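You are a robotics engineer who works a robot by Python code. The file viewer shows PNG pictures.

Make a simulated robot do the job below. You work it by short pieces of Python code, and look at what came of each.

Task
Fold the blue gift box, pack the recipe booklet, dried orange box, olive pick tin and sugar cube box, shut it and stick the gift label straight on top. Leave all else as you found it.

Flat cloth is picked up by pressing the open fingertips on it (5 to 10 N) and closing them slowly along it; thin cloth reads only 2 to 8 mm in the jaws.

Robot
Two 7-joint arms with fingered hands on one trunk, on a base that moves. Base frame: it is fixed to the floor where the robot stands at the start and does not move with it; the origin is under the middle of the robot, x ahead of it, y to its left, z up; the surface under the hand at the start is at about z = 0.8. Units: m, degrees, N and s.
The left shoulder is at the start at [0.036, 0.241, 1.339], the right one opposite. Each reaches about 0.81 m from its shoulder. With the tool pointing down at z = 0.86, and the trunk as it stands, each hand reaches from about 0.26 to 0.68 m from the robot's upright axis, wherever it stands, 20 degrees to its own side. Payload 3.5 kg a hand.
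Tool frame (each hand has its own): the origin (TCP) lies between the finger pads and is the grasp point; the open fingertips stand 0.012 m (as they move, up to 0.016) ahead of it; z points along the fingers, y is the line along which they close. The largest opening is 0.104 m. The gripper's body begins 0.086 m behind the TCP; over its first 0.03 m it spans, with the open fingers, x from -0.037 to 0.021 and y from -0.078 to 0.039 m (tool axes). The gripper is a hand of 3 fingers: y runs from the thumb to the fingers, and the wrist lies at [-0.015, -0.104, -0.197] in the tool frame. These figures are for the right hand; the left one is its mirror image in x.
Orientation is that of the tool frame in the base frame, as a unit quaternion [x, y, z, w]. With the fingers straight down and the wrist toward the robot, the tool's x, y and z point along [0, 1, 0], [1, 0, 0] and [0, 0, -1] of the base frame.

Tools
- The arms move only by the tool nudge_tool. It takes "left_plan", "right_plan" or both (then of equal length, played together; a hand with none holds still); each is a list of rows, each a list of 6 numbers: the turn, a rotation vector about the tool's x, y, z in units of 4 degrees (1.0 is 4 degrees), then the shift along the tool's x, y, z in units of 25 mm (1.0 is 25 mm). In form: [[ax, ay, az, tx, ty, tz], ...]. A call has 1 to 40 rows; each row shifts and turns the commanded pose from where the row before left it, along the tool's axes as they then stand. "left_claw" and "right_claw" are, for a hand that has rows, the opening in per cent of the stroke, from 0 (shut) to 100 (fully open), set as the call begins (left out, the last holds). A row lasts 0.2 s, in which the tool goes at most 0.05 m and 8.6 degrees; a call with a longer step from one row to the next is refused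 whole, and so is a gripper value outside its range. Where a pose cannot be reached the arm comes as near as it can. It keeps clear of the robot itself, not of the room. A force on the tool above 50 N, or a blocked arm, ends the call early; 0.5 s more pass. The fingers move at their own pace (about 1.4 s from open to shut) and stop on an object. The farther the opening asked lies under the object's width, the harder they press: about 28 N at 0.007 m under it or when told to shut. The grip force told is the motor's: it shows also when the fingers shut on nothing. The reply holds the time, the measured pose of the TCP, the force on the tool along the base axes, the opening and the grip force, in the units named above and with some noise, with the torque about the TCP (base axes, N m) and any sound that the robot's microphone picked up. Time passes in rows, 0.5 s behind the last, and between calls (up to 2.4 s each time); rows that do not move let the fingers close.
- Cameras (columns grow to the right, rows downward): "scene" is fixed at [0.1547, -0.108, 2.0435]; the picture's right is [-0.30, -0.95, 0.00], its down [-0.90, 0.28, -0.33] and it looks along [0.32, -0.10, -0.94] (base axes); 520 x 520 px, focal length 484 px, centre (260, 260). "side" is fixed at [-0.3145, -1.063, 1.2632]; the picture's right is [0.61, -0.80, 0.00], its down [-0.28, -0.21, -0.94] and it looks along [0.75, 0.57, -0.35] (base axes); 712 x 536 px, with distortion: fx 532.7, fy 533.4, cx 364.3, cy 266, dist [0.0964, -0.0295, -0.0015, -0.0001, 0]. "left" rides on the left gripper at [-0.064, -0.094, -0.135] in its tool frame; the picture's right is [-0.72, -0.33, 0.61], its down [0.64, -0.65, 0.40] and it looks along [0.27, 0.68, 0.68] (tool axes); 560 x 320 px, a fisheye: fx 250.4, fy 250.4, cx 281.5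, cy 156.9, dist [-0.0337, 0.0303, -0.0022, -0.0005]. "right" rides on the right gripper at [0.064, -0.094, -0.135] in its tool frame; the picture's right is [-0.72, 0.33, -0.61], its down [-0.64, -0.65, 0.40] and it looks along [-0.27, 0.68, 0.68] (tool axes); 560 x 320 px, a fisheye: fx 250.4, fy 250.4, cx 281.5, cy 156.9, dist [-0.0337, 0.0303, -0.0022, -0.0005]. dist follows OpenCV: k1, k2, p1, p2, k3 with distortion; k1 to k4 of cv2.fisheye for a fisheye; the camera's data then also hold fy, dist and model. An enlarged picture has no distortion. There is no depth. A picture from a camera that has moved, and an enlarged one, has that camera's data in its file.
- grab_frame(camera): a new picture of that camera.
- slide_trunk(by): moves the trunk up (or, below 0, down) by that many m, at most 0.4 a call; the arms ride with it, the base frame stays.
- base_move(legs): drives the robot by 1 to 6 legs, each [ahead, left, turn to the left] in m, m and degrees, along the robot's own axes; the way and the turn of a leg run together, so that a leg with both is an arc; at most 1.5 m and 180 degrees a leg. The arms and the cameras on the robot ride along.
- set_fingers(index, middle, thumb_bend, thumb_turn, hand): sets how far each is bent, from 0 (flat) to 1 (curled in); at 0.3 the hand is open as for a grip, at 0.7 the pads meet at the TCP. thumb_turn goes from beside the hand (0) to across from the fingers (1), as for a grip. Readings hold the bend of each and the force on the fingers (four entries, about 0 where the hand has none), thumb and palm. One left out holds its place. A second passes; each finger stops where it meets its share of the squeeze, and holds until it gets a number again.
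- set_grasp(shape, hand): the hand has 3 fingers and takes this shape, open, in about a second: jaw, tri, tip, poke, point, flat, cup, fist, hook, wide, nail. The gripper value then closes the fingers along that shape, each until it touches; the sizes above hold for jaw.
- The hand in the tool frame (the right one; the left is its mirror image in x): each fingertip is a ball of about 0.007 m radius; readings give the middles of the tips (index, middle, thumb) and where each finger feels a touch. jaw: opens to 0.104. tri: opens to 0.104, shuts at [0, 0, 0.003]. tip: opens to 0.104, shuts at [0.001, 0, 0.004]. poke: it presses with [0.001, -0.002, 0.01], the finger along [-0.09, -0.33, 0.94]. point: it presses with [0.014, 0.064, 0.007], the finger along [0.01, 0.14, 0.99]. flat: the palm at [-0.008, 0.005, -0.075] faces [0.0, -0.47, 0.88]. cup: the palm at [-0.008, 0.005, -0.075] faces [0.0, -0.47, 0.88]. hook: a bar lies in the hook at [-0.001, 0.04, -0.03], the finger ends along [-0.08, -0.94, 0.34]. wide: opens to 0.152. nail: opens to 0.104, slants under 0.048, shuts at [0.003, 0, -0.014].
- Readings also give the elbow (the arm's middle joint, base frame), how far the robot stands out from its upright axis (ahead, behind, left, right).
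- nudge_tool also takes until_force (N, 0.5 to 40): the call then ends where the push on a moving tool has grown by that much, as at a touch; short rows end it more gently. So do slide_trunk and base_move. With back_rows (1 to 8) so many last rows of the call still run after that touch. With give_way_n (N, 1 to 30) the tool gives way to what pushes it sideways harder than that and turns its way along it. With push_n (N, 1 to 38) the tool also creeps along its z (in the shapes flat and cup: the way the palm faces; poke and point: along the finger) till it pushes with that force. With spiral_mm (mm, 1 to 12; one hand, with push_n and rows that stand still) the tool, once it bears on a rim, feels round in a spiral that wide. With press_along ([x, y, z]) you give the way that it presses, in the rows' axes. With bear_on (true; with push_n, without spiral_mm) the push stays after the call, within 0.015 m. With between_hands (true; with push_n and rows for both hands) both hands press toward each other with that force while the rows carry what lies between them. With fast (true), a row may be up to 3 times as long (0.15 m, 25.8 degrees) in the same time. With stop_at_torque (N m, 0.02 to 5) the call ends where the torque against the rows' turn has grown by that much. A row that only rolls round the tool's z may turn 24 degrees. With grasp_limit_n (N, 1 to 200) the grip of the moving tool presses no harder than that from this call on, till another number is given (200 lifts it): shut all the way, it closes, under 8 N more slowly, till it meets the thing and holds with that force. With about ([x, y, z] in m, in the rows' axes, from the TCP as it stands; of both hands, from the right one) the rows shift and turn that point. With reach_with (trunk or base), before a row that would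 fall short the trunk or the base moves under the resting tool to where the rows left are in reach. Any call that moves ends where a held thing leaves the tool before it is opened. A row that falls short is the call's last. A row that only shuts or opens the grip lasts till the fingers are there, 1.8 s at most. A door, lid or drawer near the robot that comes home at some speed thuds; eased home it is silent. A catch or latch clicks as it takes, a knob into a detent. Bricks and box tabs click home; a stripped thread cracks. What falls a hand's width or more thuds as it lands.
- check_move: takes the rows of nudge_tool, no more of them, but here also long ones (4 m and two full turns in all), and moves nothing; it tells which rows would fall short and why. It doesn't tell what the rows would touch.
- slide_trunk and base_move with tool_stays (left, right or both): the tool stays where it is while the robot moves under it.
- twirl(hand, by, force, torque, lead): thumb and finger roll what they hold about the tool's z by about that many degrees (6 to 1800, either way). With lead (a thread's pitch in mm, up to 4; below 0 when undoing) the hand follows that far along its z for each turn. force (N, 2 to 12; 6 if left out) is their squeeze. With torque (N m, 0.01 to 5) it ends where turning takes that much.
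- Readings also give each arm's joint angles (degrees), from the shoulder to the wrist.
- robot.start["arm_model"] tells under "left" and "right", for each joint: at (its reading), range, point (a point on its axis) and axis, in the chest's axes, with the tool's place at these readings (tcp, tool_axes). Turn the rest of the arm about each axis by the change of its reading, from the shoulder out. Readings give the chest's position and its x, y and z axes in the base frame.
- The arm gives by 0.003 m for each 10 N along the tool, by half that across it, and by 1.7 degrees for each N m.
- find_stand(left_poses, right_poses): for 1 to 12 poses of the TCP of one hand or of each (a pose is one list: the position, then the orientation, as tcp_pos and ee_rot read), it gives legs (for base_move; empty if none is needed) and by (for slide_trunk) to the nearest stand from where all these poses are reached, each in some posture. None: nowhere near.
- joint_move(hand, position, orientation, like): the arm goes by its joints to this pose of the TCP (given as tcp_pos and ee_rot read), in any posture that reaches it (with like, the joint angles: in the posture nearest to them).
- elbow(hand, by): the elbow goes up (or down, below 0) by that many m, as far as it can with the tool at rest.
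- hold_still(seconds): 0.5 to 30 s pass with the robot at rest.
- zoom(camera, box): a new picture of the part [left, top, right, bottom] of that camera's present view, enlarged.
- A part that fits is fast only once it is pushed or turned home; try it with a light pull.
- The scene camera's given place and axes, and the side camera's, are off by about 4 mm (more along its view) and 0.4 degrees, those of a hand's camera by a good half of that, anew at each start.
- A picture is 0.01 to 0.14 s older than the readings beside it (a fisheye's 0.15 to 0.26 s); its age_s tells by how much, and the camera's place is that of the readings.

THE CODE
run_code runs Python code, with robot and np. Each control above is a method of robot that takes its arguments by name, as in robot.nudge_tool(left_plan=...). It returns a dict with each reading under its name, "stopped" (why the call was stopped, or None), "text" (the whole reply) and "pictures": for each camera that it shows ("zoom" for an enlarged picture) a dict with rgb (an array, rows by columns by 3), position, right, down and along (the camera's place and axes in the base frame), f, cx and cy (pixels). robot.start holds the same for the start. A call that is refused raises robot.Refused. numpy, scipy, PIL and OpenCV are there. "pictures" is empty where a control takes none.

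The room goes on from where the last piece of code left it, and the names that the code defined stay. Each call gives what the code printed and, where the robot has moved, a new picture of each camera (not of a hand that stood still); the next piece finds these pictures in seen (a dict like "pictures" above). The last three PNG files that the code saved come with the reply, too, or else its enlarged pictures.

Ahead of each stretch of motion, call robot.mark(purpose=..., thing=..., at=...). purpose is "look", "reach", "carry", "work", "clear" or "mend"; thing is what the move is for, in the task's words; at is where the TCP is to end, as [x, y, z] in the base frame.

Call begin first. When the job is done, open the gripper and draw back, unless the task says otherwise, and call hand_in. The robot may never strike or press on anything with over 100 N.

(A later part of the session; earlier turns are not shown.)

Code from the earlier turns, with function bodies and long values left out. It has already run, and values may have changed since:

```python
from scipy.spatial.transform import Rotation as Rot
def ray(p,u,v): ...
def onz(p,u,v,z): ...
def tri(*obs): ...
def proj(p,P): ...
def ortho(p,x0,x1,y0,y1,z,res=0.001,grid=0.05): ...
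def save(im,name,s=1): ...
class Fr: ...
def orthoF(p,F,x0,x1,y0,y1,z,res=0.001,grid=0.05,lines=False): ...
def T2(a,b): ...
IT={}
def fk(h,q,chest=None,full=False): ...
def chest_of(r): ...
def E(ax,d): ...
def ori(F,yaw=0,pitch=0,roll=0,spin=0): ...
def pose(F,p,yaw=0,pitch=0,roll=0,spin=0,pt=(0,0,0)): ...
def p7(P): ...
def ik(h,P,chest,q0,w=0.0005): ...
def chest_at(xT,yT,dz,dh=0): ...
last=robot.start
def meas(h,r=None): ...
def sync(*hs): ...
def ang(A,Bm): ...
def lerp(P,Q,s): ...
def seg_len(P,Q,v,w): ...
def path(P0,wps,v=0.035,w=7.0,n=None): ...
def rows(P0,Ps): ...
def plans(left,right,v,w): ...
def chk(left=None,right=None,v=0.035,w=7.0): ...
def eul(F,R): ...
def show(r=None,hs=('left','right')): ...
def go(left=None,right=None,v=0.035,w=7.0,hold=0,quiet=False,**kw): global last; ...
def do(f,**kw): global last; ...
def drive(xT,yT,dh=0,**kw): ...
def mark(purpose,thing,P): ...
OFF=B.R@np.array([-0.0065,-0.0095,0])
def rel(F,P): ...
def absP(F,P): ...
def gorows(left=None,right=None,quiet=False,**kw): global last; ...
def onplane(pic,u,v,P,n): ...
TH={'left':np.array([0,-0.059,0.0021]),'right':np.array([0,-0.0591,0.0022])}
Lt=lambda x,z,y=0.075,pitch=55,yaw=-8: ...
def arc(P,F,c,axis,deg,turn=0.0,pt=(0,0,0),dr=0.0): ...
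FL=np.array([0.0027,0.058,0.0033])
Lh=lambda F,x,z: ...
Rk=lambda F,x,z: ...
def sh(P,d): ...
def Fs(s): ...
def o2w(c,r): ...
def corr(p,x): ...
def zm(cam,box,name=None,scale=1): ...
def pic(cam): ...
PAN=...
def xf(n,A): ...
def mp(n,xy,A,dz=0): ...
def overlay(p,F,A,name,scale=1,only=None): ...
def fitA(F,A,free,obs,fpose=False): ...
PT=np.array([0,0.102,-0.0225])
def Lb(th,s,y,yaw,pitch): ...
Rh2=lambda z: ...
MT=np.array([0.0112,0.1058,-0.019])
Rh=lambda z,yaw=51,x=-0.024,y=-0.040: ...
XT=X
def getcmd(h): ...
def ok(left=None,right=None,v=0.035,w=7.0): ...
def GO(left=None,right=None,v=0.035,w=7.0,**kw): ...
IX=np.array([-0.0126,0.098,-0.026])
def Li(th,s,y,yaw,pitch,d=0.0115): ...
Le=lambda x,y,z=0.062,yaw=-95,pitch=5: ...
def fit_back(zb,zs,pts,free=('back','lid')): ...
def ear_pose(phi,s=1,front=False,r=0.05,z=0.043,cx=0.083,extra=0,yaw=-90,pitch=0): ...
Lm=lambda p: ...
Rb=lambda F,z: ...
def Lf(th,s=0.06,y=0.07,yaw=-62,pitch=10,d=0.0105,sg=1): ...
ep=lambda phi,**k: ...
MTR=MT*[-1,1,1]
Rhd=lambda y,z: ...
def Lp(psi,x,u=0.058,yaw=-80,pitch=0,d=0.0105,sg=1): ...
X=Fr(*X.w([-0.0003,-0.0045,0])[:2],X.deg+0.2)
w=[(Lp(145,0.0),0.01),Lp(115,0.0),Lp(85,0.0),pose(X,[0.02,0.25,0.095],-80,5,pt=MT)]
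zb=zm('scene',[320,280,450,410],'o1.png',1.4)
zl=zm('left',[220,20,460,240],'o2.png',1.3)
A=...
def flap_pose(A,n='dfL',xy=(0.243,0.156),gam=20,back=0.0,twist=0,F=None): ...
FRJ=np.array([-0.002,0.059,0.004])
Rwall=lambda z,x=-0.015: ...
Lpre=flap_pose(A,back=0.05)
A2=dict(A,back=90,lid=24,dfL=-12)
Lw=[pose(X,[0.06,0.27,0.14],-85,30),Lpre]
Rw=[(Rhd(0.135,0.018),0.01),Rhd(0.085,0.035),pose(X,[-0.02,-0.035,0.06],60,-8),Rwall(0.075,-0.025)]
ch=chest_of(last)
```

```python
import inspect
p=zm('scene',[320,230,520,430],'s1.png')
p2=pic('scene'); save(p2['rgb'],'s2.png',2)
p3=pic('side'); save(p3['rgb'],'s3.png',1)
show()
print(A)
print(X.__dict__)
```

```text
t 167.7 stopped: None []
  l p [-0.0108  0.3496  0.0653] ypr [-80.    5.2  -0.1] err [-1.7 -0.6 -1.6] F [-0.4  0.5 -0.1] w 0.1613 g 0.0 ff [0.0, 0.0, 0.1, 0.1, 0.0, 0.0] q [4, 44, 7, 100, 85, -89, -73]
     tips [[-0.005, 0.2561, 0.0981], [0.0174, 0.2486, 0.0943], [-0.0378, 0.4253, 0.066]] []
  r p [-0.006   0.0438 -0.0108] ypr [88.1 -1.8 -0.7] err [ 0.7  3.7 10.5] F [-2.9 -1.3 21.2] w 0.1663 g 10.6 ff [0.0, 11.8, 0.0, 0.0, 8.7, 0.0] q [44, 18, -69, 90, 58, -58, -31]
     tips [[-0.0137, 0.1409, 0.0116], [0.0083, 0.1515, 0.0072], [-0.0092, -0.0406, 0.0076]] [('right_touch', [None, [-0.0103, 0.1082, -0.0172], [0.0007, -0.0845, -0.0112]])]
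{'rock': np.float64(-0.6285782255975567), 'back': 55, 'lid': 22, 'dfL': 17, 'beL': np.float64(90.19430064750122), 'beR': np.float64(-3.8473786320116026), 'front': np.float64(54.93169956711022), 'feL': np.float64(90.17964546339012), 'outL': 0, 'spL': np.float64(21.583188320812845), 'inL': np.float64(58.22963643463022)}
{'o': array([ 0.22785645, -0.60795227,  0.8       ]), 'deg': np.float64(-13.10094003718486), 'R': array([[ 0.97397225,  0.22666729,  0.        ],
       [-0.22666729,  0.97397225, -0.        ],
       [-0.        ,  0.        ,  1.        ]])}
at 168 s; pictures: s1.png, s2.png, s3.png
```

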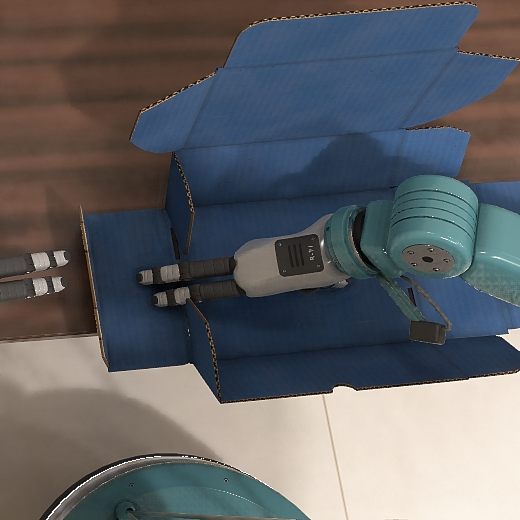

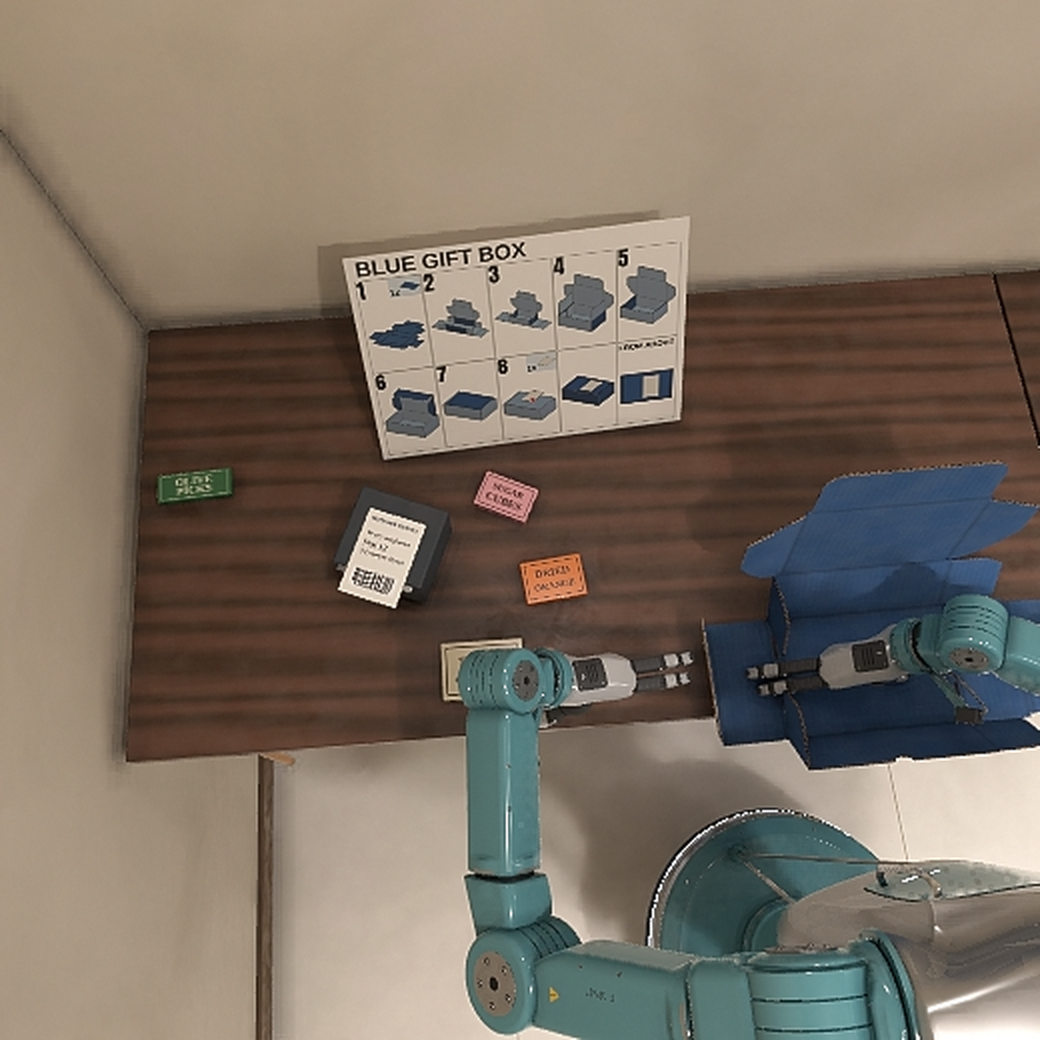

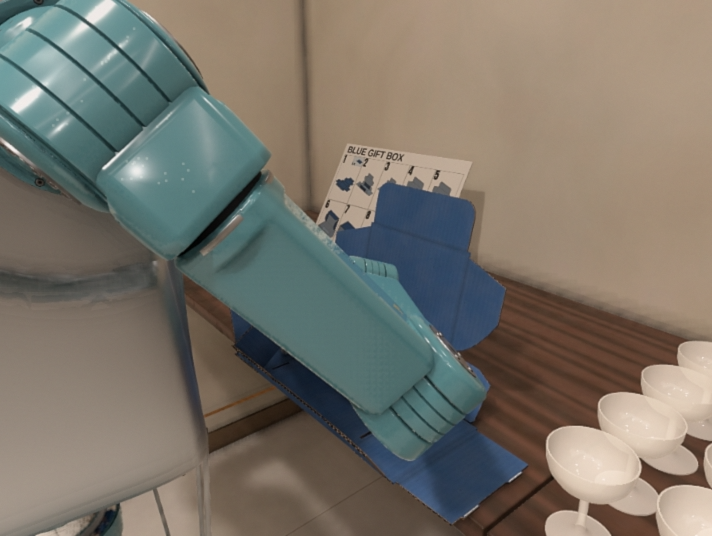

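```python
def dsc(P,F=None):
    F=F or X
    return np.round(F.l(P[0]),4), np.round(F.R.T@P[1],2).T.tolist()
for n in ['Lw','Lpre','Rw']:
    v=globals()[n]
    print(n, type(v))
    try:
        if isinstance(v,list): 
            for q in v: print('   ',dsc(q if len(q)==2 and np.shape(q[1])==(3,3) else q[0]))
        else: print('   ',dsc(v))
    except Exception as e: print(e,v)
print(A2)
print(PAN)
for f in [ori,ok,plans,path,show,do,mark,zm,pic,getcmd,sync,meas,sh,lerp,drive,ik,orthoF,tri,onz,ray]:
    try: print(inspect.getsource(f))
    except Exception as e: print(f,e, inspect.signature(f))
print(PT,IX,MT,MTR,TH,FL,FRJ)
print(IT,OFF)
```

```text
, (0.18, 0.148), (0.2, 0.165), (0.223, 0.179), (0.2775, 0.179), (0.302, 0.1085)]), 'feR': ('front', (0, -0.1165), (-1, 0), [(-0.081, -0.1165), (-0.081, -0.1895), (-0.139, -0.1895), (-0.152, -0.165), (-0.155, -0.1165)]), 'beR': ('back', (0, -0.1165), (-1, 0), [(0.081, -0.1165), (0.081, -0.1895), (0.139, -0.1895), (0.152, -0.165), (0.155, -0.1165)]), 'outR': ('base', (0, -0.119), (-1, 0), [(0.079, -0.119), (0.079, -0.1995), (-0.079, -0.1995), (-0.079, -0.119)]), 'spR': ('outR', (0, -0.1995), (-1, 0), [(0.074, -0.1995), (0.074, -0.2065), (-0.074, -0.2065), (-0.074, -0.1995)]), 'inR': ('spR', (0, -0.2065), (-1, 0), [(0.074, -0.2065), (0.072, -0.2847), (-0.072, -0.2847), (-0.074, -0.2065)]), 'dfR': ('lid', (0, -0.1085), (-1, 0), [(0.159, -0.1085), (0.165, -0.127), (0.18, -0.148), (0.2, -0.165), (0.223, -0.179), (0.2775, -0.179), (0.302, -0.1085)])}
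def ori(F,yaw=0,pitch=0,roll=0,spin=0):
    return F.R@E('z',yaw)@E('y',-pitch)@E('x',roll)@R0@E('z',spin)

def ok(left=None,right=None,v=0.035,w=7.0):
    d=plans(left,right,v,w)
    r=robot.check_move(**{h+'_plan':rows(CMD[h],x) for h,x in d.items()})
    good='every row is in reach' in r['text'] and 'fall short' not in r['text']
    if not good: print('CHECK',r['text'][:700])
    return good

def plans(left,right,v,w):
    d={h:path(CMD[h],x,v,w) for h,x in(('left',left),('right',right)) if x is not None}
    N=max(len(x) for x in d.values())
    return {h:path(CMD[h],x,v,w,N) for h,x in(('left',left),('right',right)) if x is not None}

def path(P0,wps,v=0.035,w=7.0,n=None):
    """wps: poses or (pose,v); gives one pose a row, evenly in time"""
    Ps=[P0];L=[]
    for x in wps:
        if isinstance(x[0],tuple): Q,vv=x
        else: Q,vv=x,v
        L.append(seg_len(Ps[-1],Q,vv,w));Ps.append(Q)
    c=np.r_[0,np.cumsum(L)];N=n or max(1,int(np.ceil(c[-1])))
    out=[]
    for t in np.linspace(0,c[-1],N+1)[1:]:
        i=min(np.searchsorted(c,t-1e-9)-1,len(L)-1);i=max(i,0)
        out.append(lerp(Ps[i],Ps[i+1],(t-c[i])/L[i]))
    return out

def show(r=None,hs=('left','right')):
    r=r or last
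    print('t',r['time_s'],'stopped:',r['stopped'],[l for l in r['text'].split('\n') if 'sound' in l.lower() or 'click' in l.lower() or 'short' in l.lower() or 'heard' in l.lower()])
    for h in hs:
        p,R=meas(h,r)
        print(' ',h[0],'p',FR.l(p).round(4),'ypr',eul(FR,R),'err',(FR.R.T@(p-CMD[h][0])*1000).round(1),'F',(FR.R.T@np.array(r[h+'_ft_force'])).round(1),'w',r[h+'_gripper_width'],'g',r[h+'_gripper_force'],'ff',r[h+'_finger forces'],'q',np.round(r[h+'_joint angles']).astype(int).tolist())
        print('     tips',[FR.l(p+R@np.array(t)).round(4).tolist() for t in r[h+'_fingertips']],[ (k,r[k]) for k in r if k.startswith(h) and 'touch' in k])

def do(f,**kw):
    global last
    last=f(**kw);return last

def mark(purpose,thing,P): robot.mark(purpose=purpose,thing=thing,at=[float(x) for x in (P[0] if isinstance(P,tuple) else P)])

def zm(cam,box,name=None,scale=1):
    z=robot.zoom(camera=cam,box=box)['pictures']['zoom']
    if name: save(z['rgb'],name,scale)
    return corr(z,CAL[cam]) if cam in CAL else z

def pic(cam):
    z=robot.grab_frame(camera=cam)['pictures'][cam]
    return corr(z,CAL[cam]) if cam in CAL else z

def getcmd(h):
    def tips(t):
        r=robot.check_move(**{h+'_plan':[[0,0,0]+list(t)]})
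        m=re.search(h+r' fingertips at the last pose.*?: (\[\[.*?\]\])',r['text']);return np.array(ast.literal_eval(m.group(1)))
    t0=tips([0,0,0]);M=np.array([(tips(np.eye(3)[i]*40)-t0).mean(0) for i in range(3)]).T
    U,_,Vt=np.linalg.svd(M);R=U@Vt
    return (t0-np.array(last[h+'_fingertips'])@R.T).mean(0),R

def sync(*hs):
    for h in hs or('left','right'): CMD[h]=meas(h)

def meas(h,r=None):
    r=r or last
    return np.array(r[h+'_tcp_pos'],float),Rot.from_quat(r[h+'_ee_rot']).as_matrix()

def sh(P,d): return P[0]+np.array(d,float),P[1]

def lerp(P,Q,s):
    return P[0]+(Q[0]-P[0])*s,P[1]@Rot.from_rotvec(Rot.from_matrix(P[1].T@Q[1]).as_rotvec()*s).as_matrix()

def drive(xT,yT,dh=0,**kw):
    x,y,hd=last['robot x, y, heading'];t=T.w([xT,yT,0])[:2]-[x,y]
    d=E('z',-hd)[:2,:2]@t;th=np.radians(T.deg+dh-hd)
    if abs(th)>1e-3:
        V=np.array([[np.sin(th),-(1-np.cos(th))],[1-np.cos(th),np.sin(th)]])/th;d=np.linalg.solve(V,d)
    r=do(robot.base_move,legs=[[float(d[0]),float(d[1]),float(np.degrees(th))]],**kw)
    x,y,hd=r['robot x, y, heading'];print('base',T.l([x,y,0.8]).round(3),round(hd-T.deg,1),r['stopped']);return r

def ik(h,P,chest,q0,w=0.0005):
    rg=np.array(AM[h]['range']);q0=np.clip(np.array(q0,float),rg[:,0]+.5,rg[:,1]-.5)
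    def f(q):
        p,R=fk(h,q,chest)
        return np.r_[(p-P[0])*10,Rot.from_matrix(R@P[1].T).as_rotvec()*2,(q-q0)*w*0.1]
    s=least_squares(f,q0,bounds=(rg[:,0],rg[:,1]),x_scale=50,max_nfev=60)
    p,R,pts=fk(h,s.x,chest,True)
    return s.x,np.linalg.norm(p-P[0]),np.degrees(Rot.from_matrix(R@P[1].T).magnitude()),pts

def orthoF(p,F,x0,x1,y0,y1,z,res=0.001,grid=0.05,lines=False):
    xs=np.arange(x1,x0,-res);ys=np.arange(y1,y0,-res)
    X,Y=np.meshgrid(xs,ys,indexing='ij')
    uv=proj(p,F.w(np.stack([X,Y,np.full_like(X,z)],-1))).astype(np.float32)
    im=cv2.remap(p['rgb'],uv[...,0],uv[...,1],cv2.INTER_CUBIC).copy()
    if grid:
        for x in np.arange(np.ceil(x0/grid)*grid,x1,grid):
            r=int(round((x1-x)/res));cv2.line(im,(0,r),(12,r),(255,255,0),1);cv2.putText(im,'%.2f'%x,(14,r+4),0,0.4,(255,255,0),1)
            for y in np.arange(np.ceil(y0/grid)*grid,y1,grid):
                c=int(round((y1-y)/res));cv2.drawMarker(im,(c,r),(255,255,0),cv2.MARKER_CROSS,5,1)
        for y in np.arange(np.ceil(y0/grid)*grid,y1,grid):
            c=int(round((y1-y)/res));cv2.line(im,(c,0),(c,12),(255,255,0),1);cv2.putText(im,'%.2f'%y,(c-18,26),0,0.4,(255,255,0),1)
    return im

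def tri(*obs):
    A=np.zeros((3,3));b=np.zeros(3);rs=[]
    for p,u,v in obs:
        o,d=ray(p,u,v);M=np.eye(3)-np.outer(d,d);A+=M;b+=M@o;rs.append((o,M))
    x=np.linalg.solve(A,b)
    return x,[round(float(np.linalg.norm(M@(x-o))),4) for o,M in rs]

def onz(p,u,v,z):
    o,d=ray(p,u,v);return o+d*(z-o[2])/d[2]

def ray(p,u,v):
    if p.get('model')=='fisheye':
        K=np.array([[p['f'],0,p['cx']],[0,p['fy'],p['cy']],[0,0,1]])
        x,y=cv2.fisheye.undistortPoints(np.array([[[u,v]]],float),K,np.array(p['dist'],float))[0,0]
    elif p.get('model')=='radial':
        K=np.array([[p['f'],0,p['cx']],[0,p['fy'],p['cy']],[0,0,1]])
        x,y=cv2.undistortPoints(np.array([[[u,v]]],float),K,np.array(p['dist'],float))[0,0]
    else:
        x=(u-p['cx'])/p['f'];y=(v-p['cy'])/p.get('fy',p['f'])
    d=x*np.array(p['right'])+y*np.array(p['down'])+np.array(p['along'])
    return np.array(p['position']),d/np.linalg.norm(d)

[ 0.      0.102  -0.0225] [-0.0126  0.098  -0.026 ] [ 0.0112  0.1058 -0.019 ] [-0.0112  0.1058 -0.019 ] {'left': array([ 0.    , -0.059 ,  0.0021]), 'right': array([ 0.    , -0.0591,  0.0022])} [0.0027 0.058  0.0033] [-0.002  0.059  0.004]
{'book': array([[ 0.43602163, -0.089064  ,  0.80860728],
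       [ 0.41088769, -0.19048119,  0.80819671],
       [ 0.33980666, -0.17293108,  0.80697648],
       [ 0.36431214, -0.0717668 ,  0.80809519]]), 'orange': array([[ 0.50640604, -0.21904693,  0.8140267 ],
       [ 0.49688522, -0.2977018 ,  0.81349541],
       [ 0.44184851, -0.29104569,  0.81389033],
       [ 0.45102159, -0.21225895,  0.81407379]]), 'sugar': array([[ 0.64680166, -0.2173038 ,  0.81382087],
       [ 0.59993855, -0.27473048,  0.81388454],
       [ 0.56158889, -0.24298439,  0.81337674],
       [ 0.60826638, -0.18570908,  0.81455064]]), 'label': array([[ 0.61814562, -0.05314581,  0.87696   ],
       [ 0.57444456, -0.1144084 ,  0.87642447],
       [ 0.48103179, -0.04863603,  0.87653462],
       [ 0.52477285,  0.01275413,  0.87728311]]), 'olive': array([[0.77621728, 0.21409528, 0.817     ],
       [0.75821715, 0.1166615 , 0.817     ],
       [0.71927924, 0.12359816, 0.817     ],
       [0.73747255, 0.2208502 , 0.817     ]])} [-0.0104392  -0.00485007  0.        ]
at 168 s; pictures: none, as the robot has not moved
```

```python
for n in ['Lw','Lpre','Rw']:
    v=globals()[n]
    print(n, type(v))
    try:
        if isinstance(v,list): 
            for q in v:
                q=q if np.shape(q[1])==(3,3) else q[0]
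                print('   ',X.l(q[0]).round(3),eul(X,q[1]))
        else: print('   ',X.l(v[0]).round(3),eul(X,v[1]))
    except Exception as e: print(e,v)
print(A2)
for k,v in PAN.items():
    if not k.endswith('R'): print(k,v)
print([k for k in last.keys()])
print(last['text'])
```

```text
Lw <class 'list'>
    [0.06 0.27 0.14] [-85.  30.   0.]
    [0.122 0.202 0.172] [ 17.5 -13.  -65.9]
Lpre <class 'tuple'>
    [0.122 0.202 0.172] [ 17.5 -13.  -65.9]
Rw <class 'list'>
    [-0.007  0.029  0.005] [88.  -3.5 -0. ]
    [-0.007 -0.021  0.022] [88.  -3.5 -0. ]
    [-0.02  -0.035  0.06 ] [60. -8.  0.]
    [-0.08  -0.066  0.097] [  8. -18.  -0.]
{'rock': np.float64(-0.6285782255975567), 'back': 90, 'lid': 24, 'dfL': -12, 'beL': np.float64(90.19430064750122), 'beR': np.float64(-3.8473786320116026), 'front': np.float64(54.93169956711022), 'feL': np.float64(90.17964546339012), 'outL': 0, 'spL': np.float64(21.583188320812845), 'inL': np.float64(58.22963643463022)}
base (None, None, None, [(0.078, 0.119), (0.078, -0.119), (-0.078, -0.119), (-0.078, 0.119)])
front ('base', (-0.078, 0), (0, 1), [(-0.078, 0.1165), (-0.158, 0.1165), (-0.158, -0.1165), (-0.078, -0.1165)])
back ('base', (0.078, 0), (0, -1), [(0.078, 0.1165), (0.157, 0.1165), (0.157, -0.1165), (0.078, -0.1165)])
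lid ('back', (0.157, 0), (0, -1), [(0.157, 0.1085), (0.309, 0.1085), (0.309, -0.1085), (0.157, -0.1085)])
tuck ('lid', (0.309, 0), (0, -1), [(0.309, 0.104), (0.364, 0.104), (0.378, 0.098), (0.384, 0.084), (0.384, -0.084), (0.378, -0.098), (0.364, -0.104), (0.309, -0.104)])
feL ('front', (0, 0.1165), (1, 0), [(-0.081, 0.1165), (-0.081, 0.1895), (-0.139, 0.1895), (-0.152, 0.165), (-0.155, 0.1165)])
beL ('back', (0, 0.1165), (1, 0), [(0.081, 0.1165), (0.081, 0.1895), (0.139, 0.1895), (0.152, 0.165), (0.155, 0.1165)])
outL ('base', (0, 0.119), (1, 0), [(0.079, 0.119), (0.079, 0.1995), (-0.079, 0.1995), (-0.079, 0.119)])
spL ('outL', (0, 0.1995), (1, 0), [(0.074, 0.1995), (0.074, 0.2065), (-0.074, 0.2065), (-0.074, 0.1995)])
inL ('spL', (0, 0.2065), (1, 0), [(0.074, 0.2065), (0.072, 0.2847), (-0.072, 0.2847), (-0.074, 0.2065)])
dfL ('lid', (0, 0.1085), (1, 0), [(0.159, 0.1085), (0.165, 0.127), (0.18, 0.148), (0.2, 0.165), (0.223, 0.179), (0.2775, 0.179), (0.302, 0.1085)])
['stopped', 'text', 'time_s', 'left_tcp_pos', 'left_ee_rot', 'left_ft_force', 'left_mean force', 'left_torque', 'left_gripper_width', 'left_gripper_force', 'left_shape', 'left_bend', 'left_finger forces', 'left_fingertips', 'left_joint angles', 'left_elbow', 'right_tcp_pos', 'right_ee_rot', 'right_ft_force', 'right_mean force', 'right_still pressing with', 'right_torque', 'right_gripper_width', 'right_gripper_force', 'right_shape', 'right_bend', 'right_finger forces', 'right_fingertips', 'right_touch', 'right_joint angles', 'right_elbow', "left joints allow a turn about the tool's z of", 'trunk travel left (down, up)', 'robot x, y, heading', 'stands out', 'chest position', 'chest axes', 'pictures']
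time_s: 167.7
left_tcp_pos: [0.2966, -0.265, 0.8653]
left_ee_rot: [0.999, -0.027, -0.002, 0.045]
left_ft_force: [-0.3, 0.6, -0.1]
left_mean force: [-0.02, -0.18, 0.1]
left_torque: [0.03, -0.05, 0.0]
left_gripper_width: 0.1613
left_gripper_force: 0.0
left_shape: fingers
left_bend: [0.0, 0.0, 0.03, 0.88]
left_finger forces: [0.0, 0.0, 0.1, 0.1, 0.0, 0.0]
left_fingertips: [[-0.0106, 0.0957, -0.0243], [0.0102, 0.1066, -0.0195], [-0.0135, -0.0789, -0.0078]]
left_joint angles: [4.4, 43.9, 6.7, 100.2, 85.3, -89.0, -73.0]
left_elbow: [0.0494, -0.0869, 1.0228]
right_tcp_pos: [0.2319, -0.5639, 0.7892]
right_ee_rot: [0.13, 0.991, -0.016, 0.004]
right_ft_force: [-3.1, -0.6, 21.2]
right_mean force: [-1.8, -1.12, 21.02]
right_still pressing with: 20
right_torque: [0.51, -0.27, 0.08]
right_gripper_width: 0.1663
right_gripper_force: 10.6
right_shape: fingers
right_bend: [0.0, 0.0, 0.0, 1.0]
right_finger forces: [0.0, 11.8, 0.0, 0.0, 8.7, 0.0]
right_fingertips: [[0.0105, 0.096, -0.0255], [-0.0111, 0.1075, -0.0212], [0.0002, -0.085, -0.0158]]
right_touch: [-, [-0.0103, 0.1082, -0.0172], [0.0007, -0.0845, -0.0112]]
right_joint angles: [43.8, 17.5, -69.3, 90.3, 57.9, -58.5, -30.8]
right_elbow: [0.0249, -0.859, 1.0123]
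left joints allow a turn about the tool's z of: [140.0, -150.0]
trunk travel left (down, up): [-0.334, 0.42]
robot x, y, heading: [-0.1348, -0.4977, -14.4]
stands out: [0.437, 0.24, 0.528, 0.375]
chest position: [-0.1046, -0.5113, 1.2402]
chest axes: [[0.9642, -0.2454, -0.1004], [0.2467, 0.9691, 0.0003], [0.0972, -0.0251, 0.9949]]
at 168 s; pictures: none, as the robot has not moved
```

```python
pl=pic('left');pr=pic('right')
save(pl['rgb'],'l.png',2);save(pr['rgb'],'r.png',2)
c=zm('scene',[165,105,350,235],'card.png',2)
```

```text
at 168 s; pictures: l.png, r.png, card.png
```

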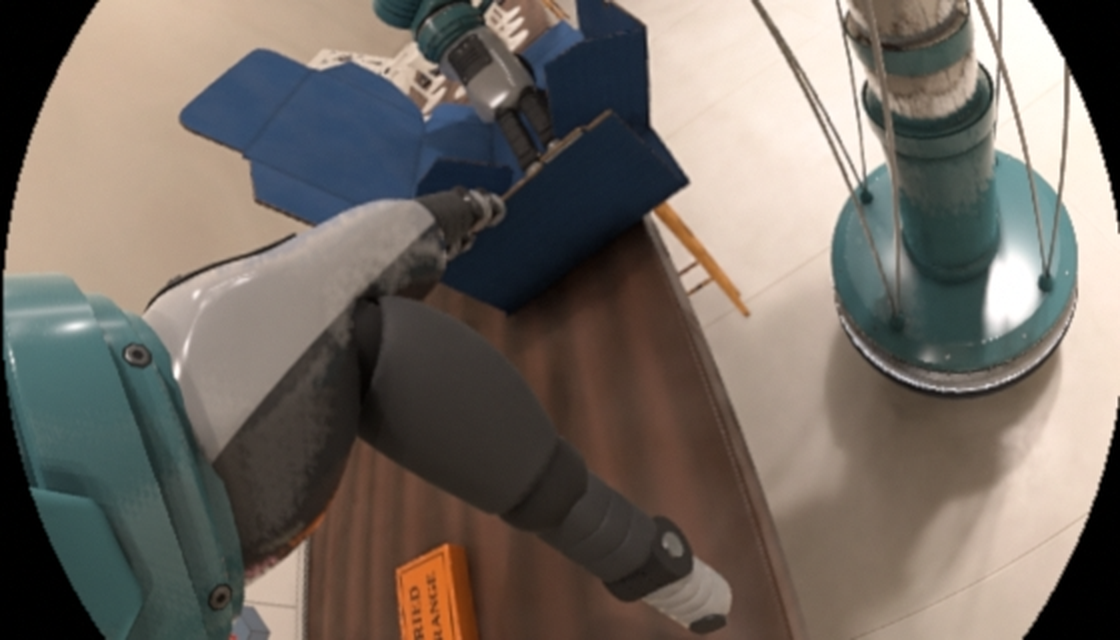

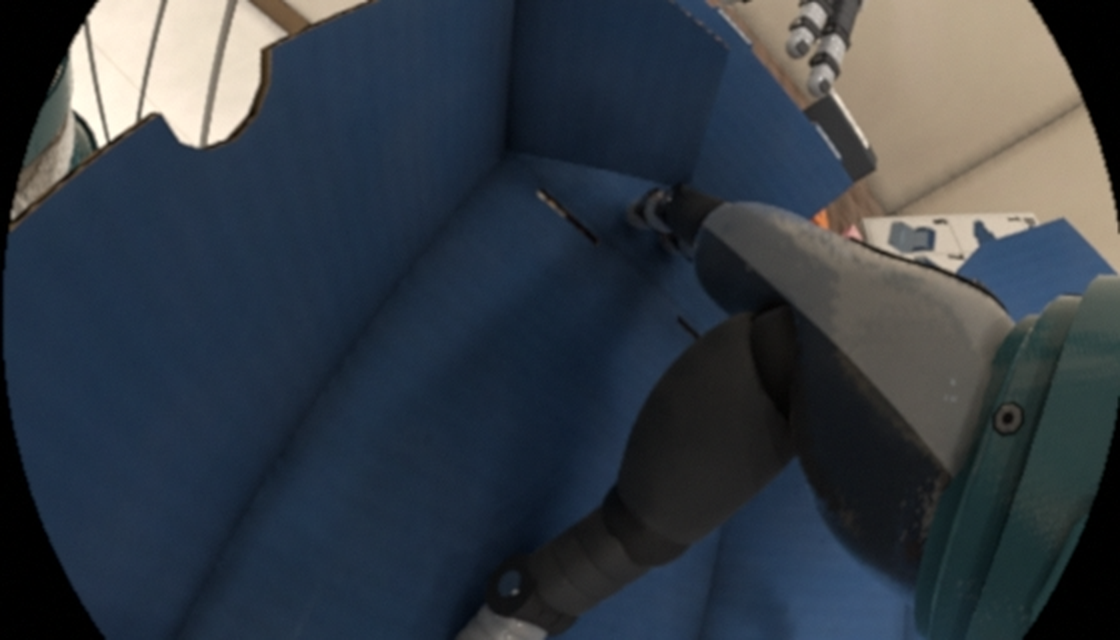

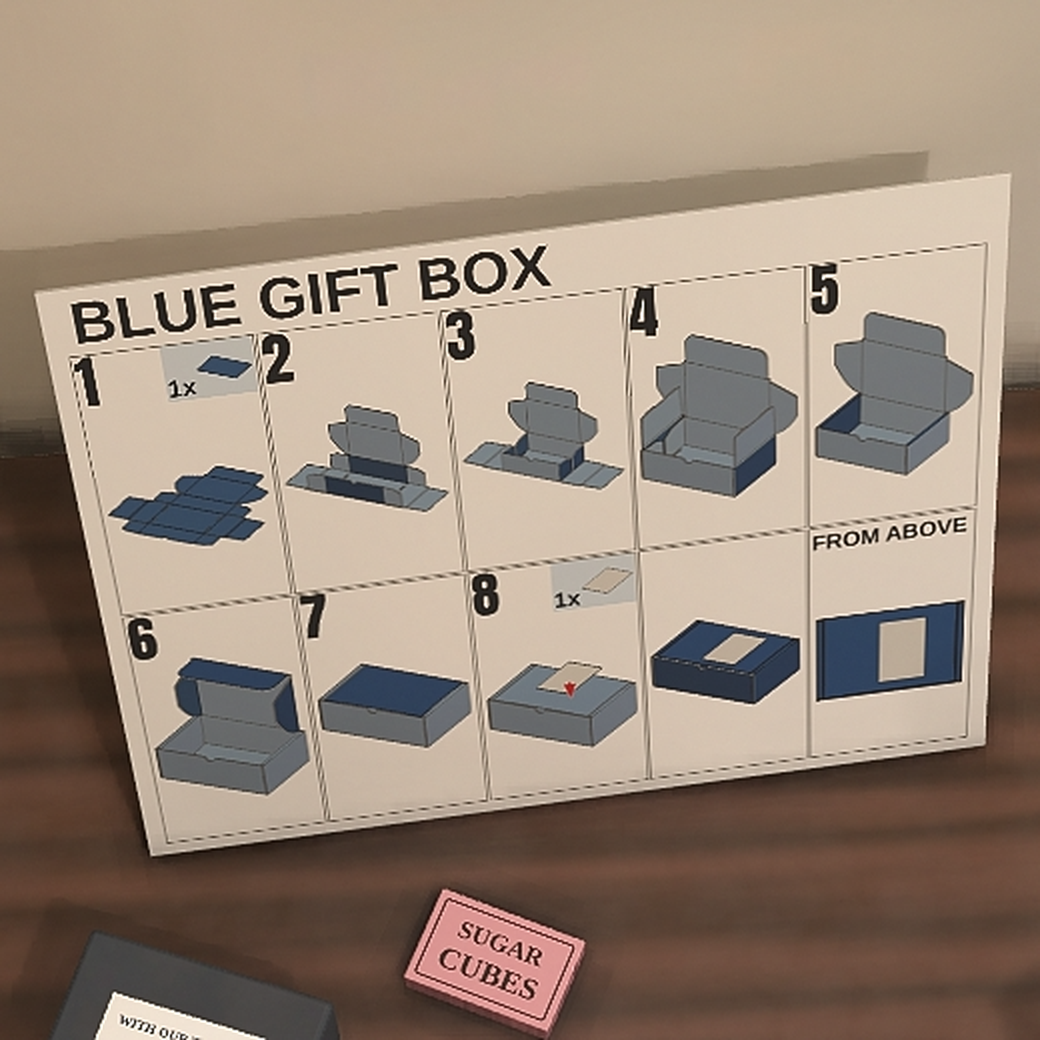

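```python
mark('reach','blue gift box (front wall and lid flap)',Rw[-1])
do(robot.set_grasp,shape='jaw',hand='left')
r=GO(left=Lw,right=Rw,left_claw=45)
p=zm('scene',[320,230,520,430],'s1.png',2)
```

```text
t 169.8 stopped: stopped in row 4 (right hand): the held thing left the tool; the commanded pose is now the measured one []
  l p [0.0265 0.3062 0.1056] ypr [-82.9  18.4  -0.2] err [0. 0. 0.] F [-0.2 -0.4  0.3] w 0.0564 g 2.9 ff [0.0, 0.1, 0.0, 0.0, 0.1, 0.1] q [15, 40, 4, 93, 94, -92, -74]
     tips [[0.0245, 0.2719, 0.1138], [0.042, 0.271, 0.1134], [0.0225, 0.3366, 0.0917]] []
  r p [-0.0082  0.0353 -0.0055] ypr [88.  -2.5 -0.2] err [0. 0. 0.] F [0.2 0.  0.9] w 0.1654 g 0.6 ff [0.0, 0.1, 0.0, 0.0, 0.0, 0.0] q [44, 19, -69, 92, 58, -60, -30]
     tips [[-0.017, 0.1325, 0.0157], [0.0055, 0.1414, 0.0086], [-0.0113, -0.0486, 0.0128]] []
at 170 s; pictures: scene, right, left, side, s1.png
```

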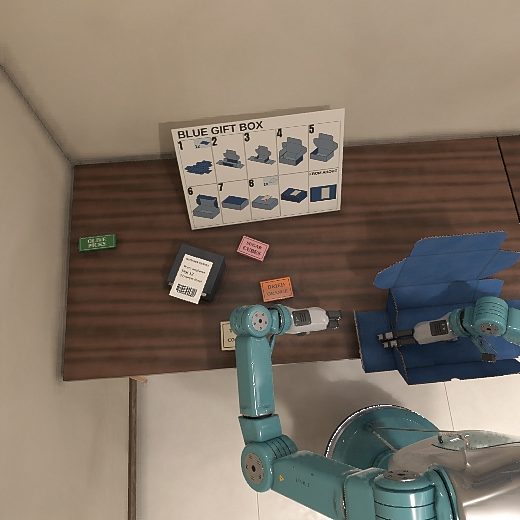

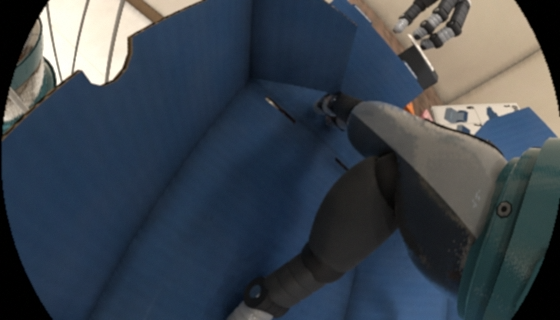

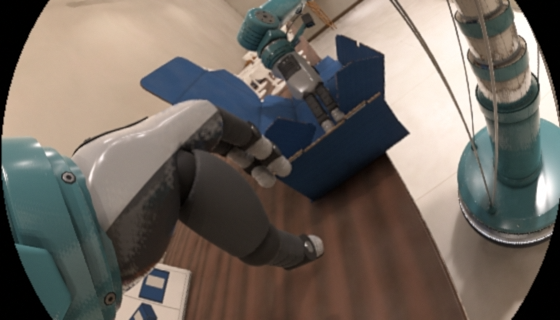

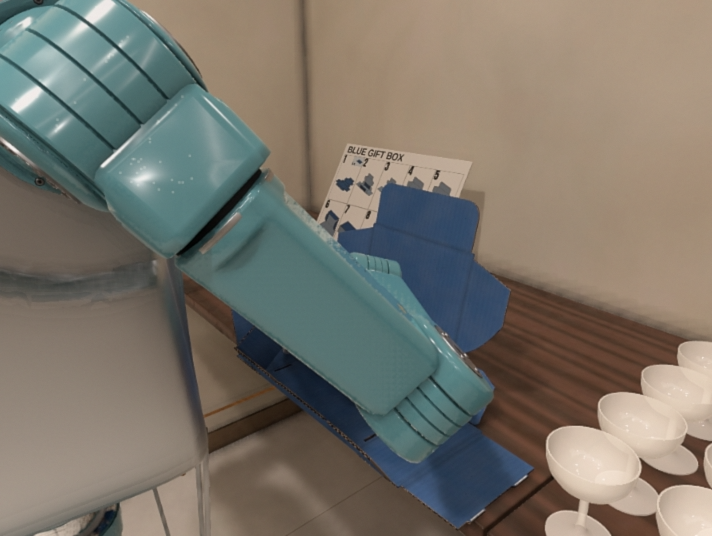

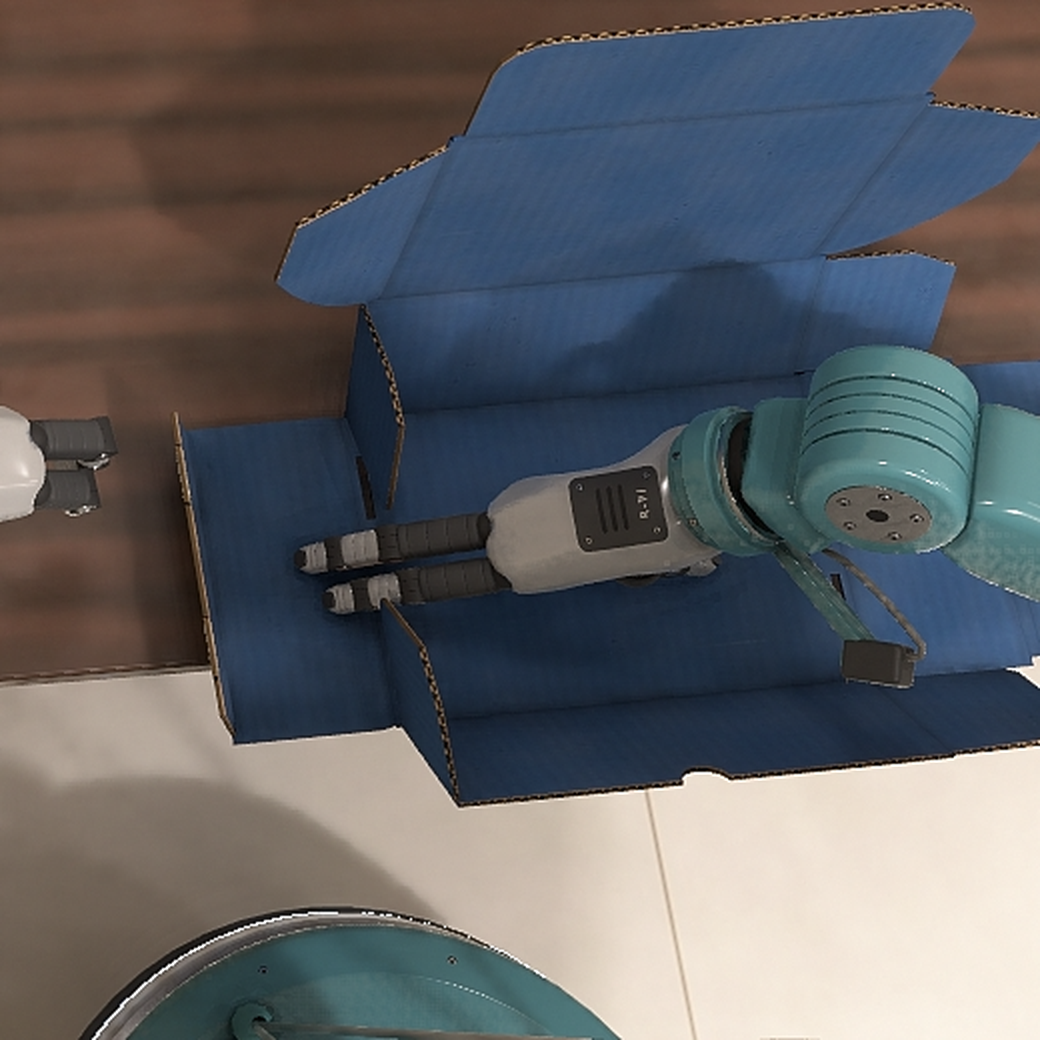

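```python
r=GO(left=Lw,right=Rw)
p=zm('scene',[320,230,520,430],'s1.png',2)
overlay(p,X,A,'ov.png',2)
```

```text
t 174.7 stopped: None []
  l p [0.1229 0.2012 0.1716] ypr [ 17.8 -13.3 -66. ] err [ 0.7 -0.8 -0.8] F [0.3 0.7 0. ] w 0.0464 g 0.1 ff [0.0, 0.0, 0.1, 0.0, 0.1, 0.0] q [8, 21, 5, 114, 55, -62, 54]
     tips [[0.1535, 0.2053, 0.1686], [0.148, 0.2097, 0.1539], [0.0939, 0.1892, 0.1778]] []
  r p [-0.0801 -0.0663  0.0972] ypr [  8.3 -18.1   0.2] err [-0.5 -0.7  0.2] F [-0.5 -0.4 -0.3] w 0.1654 g 0.2 ff [0.1, 0.0, 0.0, 0.0, 0.1, 0.1] q [32, 23, -56, 134, 22, -114, 59]
     tips [[0.0161, -0.0402, 0.0917], [0.0272, -0.0618, 0.0827], [-0.1553, -0.0771, 0.1374]] []
at 175 s; pictures: scene, right, left, side, s1.png, ov.png
```

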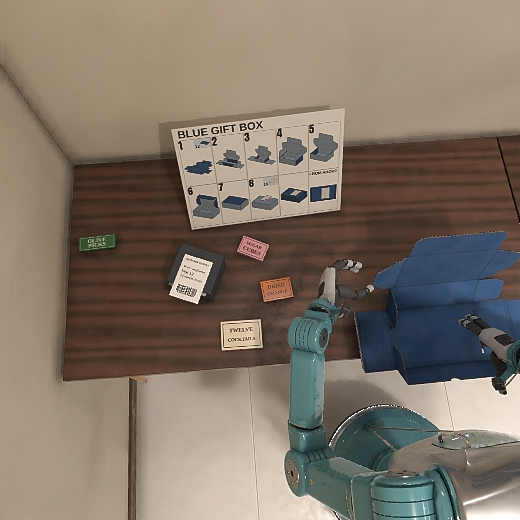

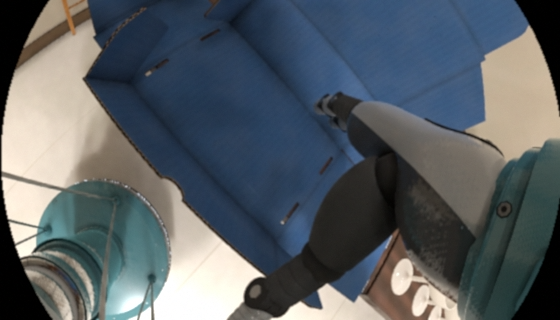

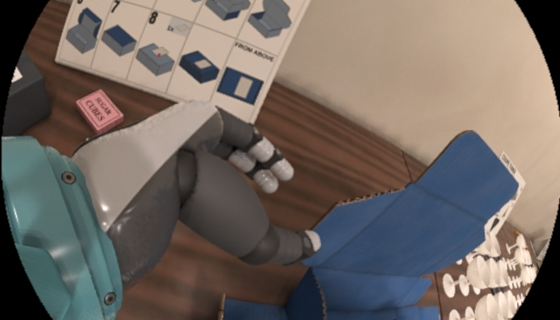

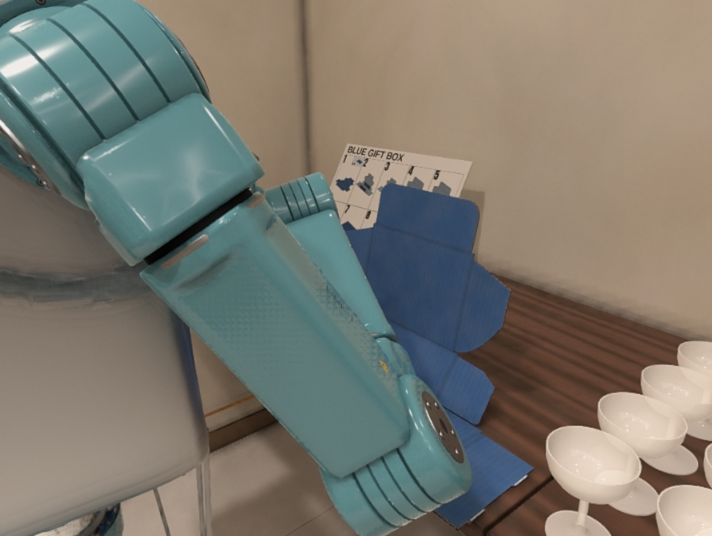

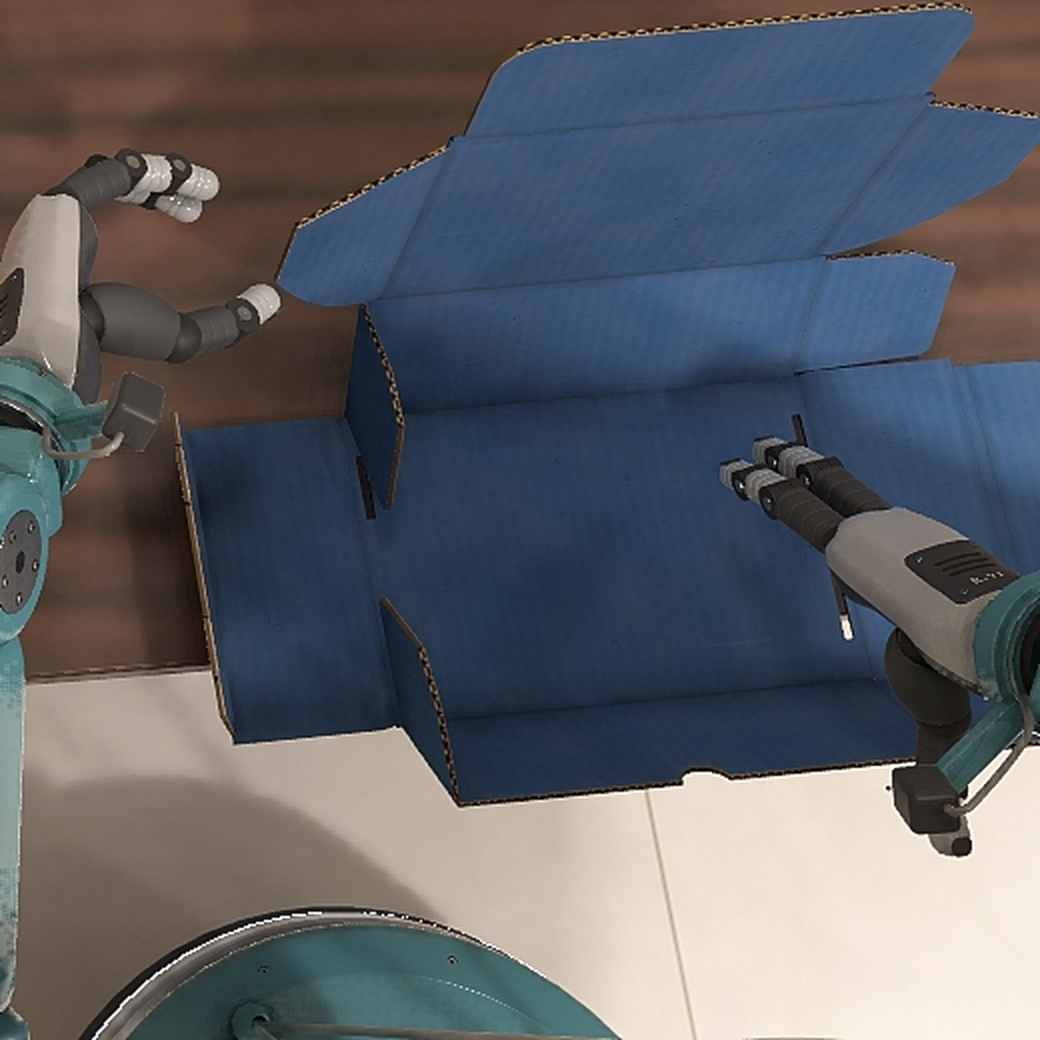

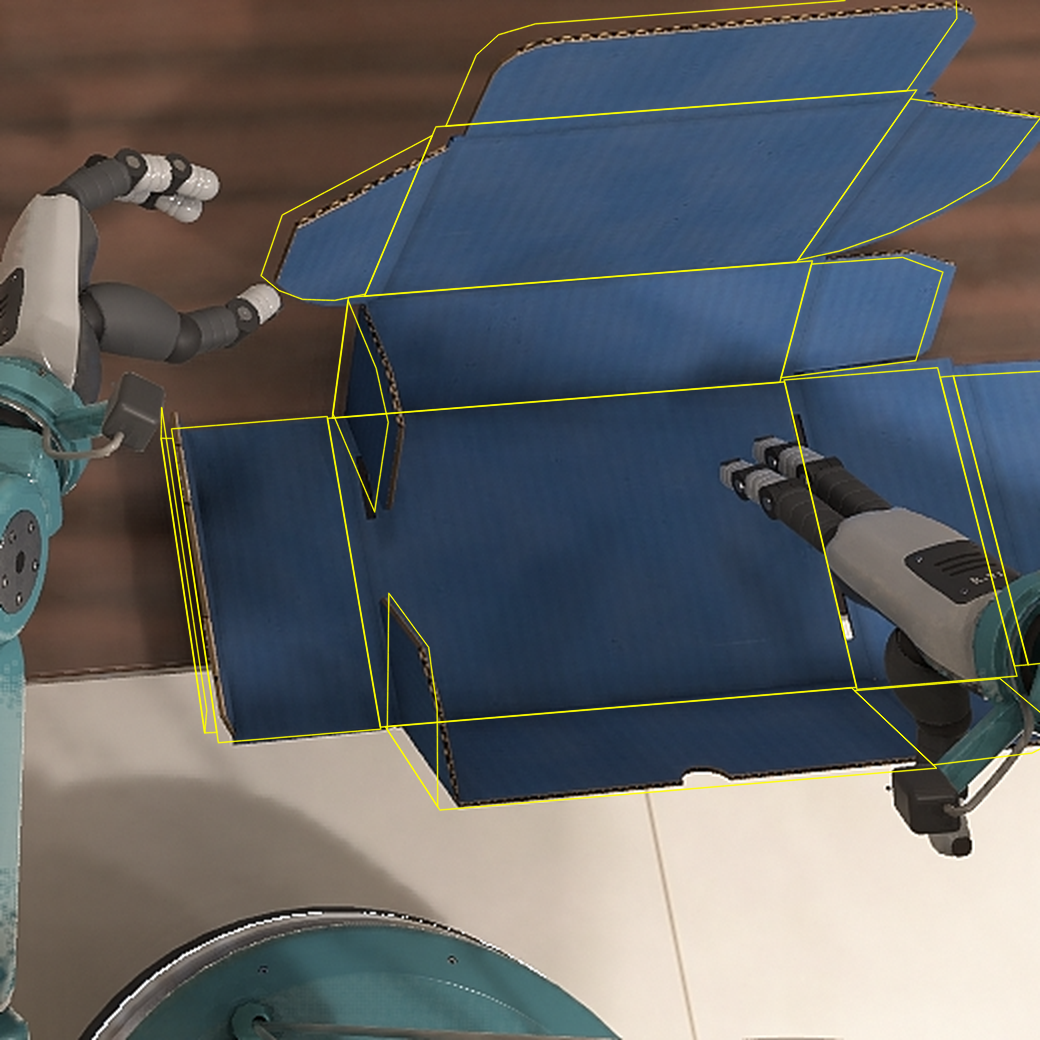

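```python
obs=[('outL',(-0.079,0.1995),(233,743)),('outL',(0.079,0.1995),(185,430)),('base',(-0.078,0.119),(397,727)),('base',(0.078,0.119),(345,417)),('outR',(0.079,-0.1995),(951,359)),
('front',(-0.158,0.1165),(458,804)),('back',(0.157,0.1165),(362,303)),('back',(0.157,-0.1165),(826,257)),('lid',(0.309,0.1085),(451,138)),('lid',(0.309,-0.1085),(930,94)),
('dfL',(0.2775,0.179),(297,223)),('dfL',(0.223,0.179),(277,281)),('feL',(-0.081,0.1895),(385,599)),('feL',(-0.139,0.1895),(425,648)),('beL',(0.081,0.1895),(390,508)),('beL',(0.139,0.1895),(402,425))]
A['rock']=0
Xn,An=fitA(X,A,['front','back','lid','dfL','feL','beL'],[(p,2,*o) for o in obs],True)
overlay(p,Xn,An,'ov.png',2)
print(XT.l(Xn.o),Xn.deg-XT.deg)
```

```text
{'front': np.float64(56.5), 'back': np.float64(55.2), 'lid': np.float64(22.9), 'dfL': np.float64(16.3), 'feL': np.float64(82.6), 'beL': np.float64(90.0)} [ 0.5 -7.7  0.7] res mm [1.4 0.1 0.1 2.1 0.9 1.5 2.4 0.5 1.1 1.5 0.4 0.7 1.9 0.4 2.4 0.6]
[-0.00272144 -0.02091069  0.        ] 0.8758564576833816
at 175 s; pictures: ov.png
```

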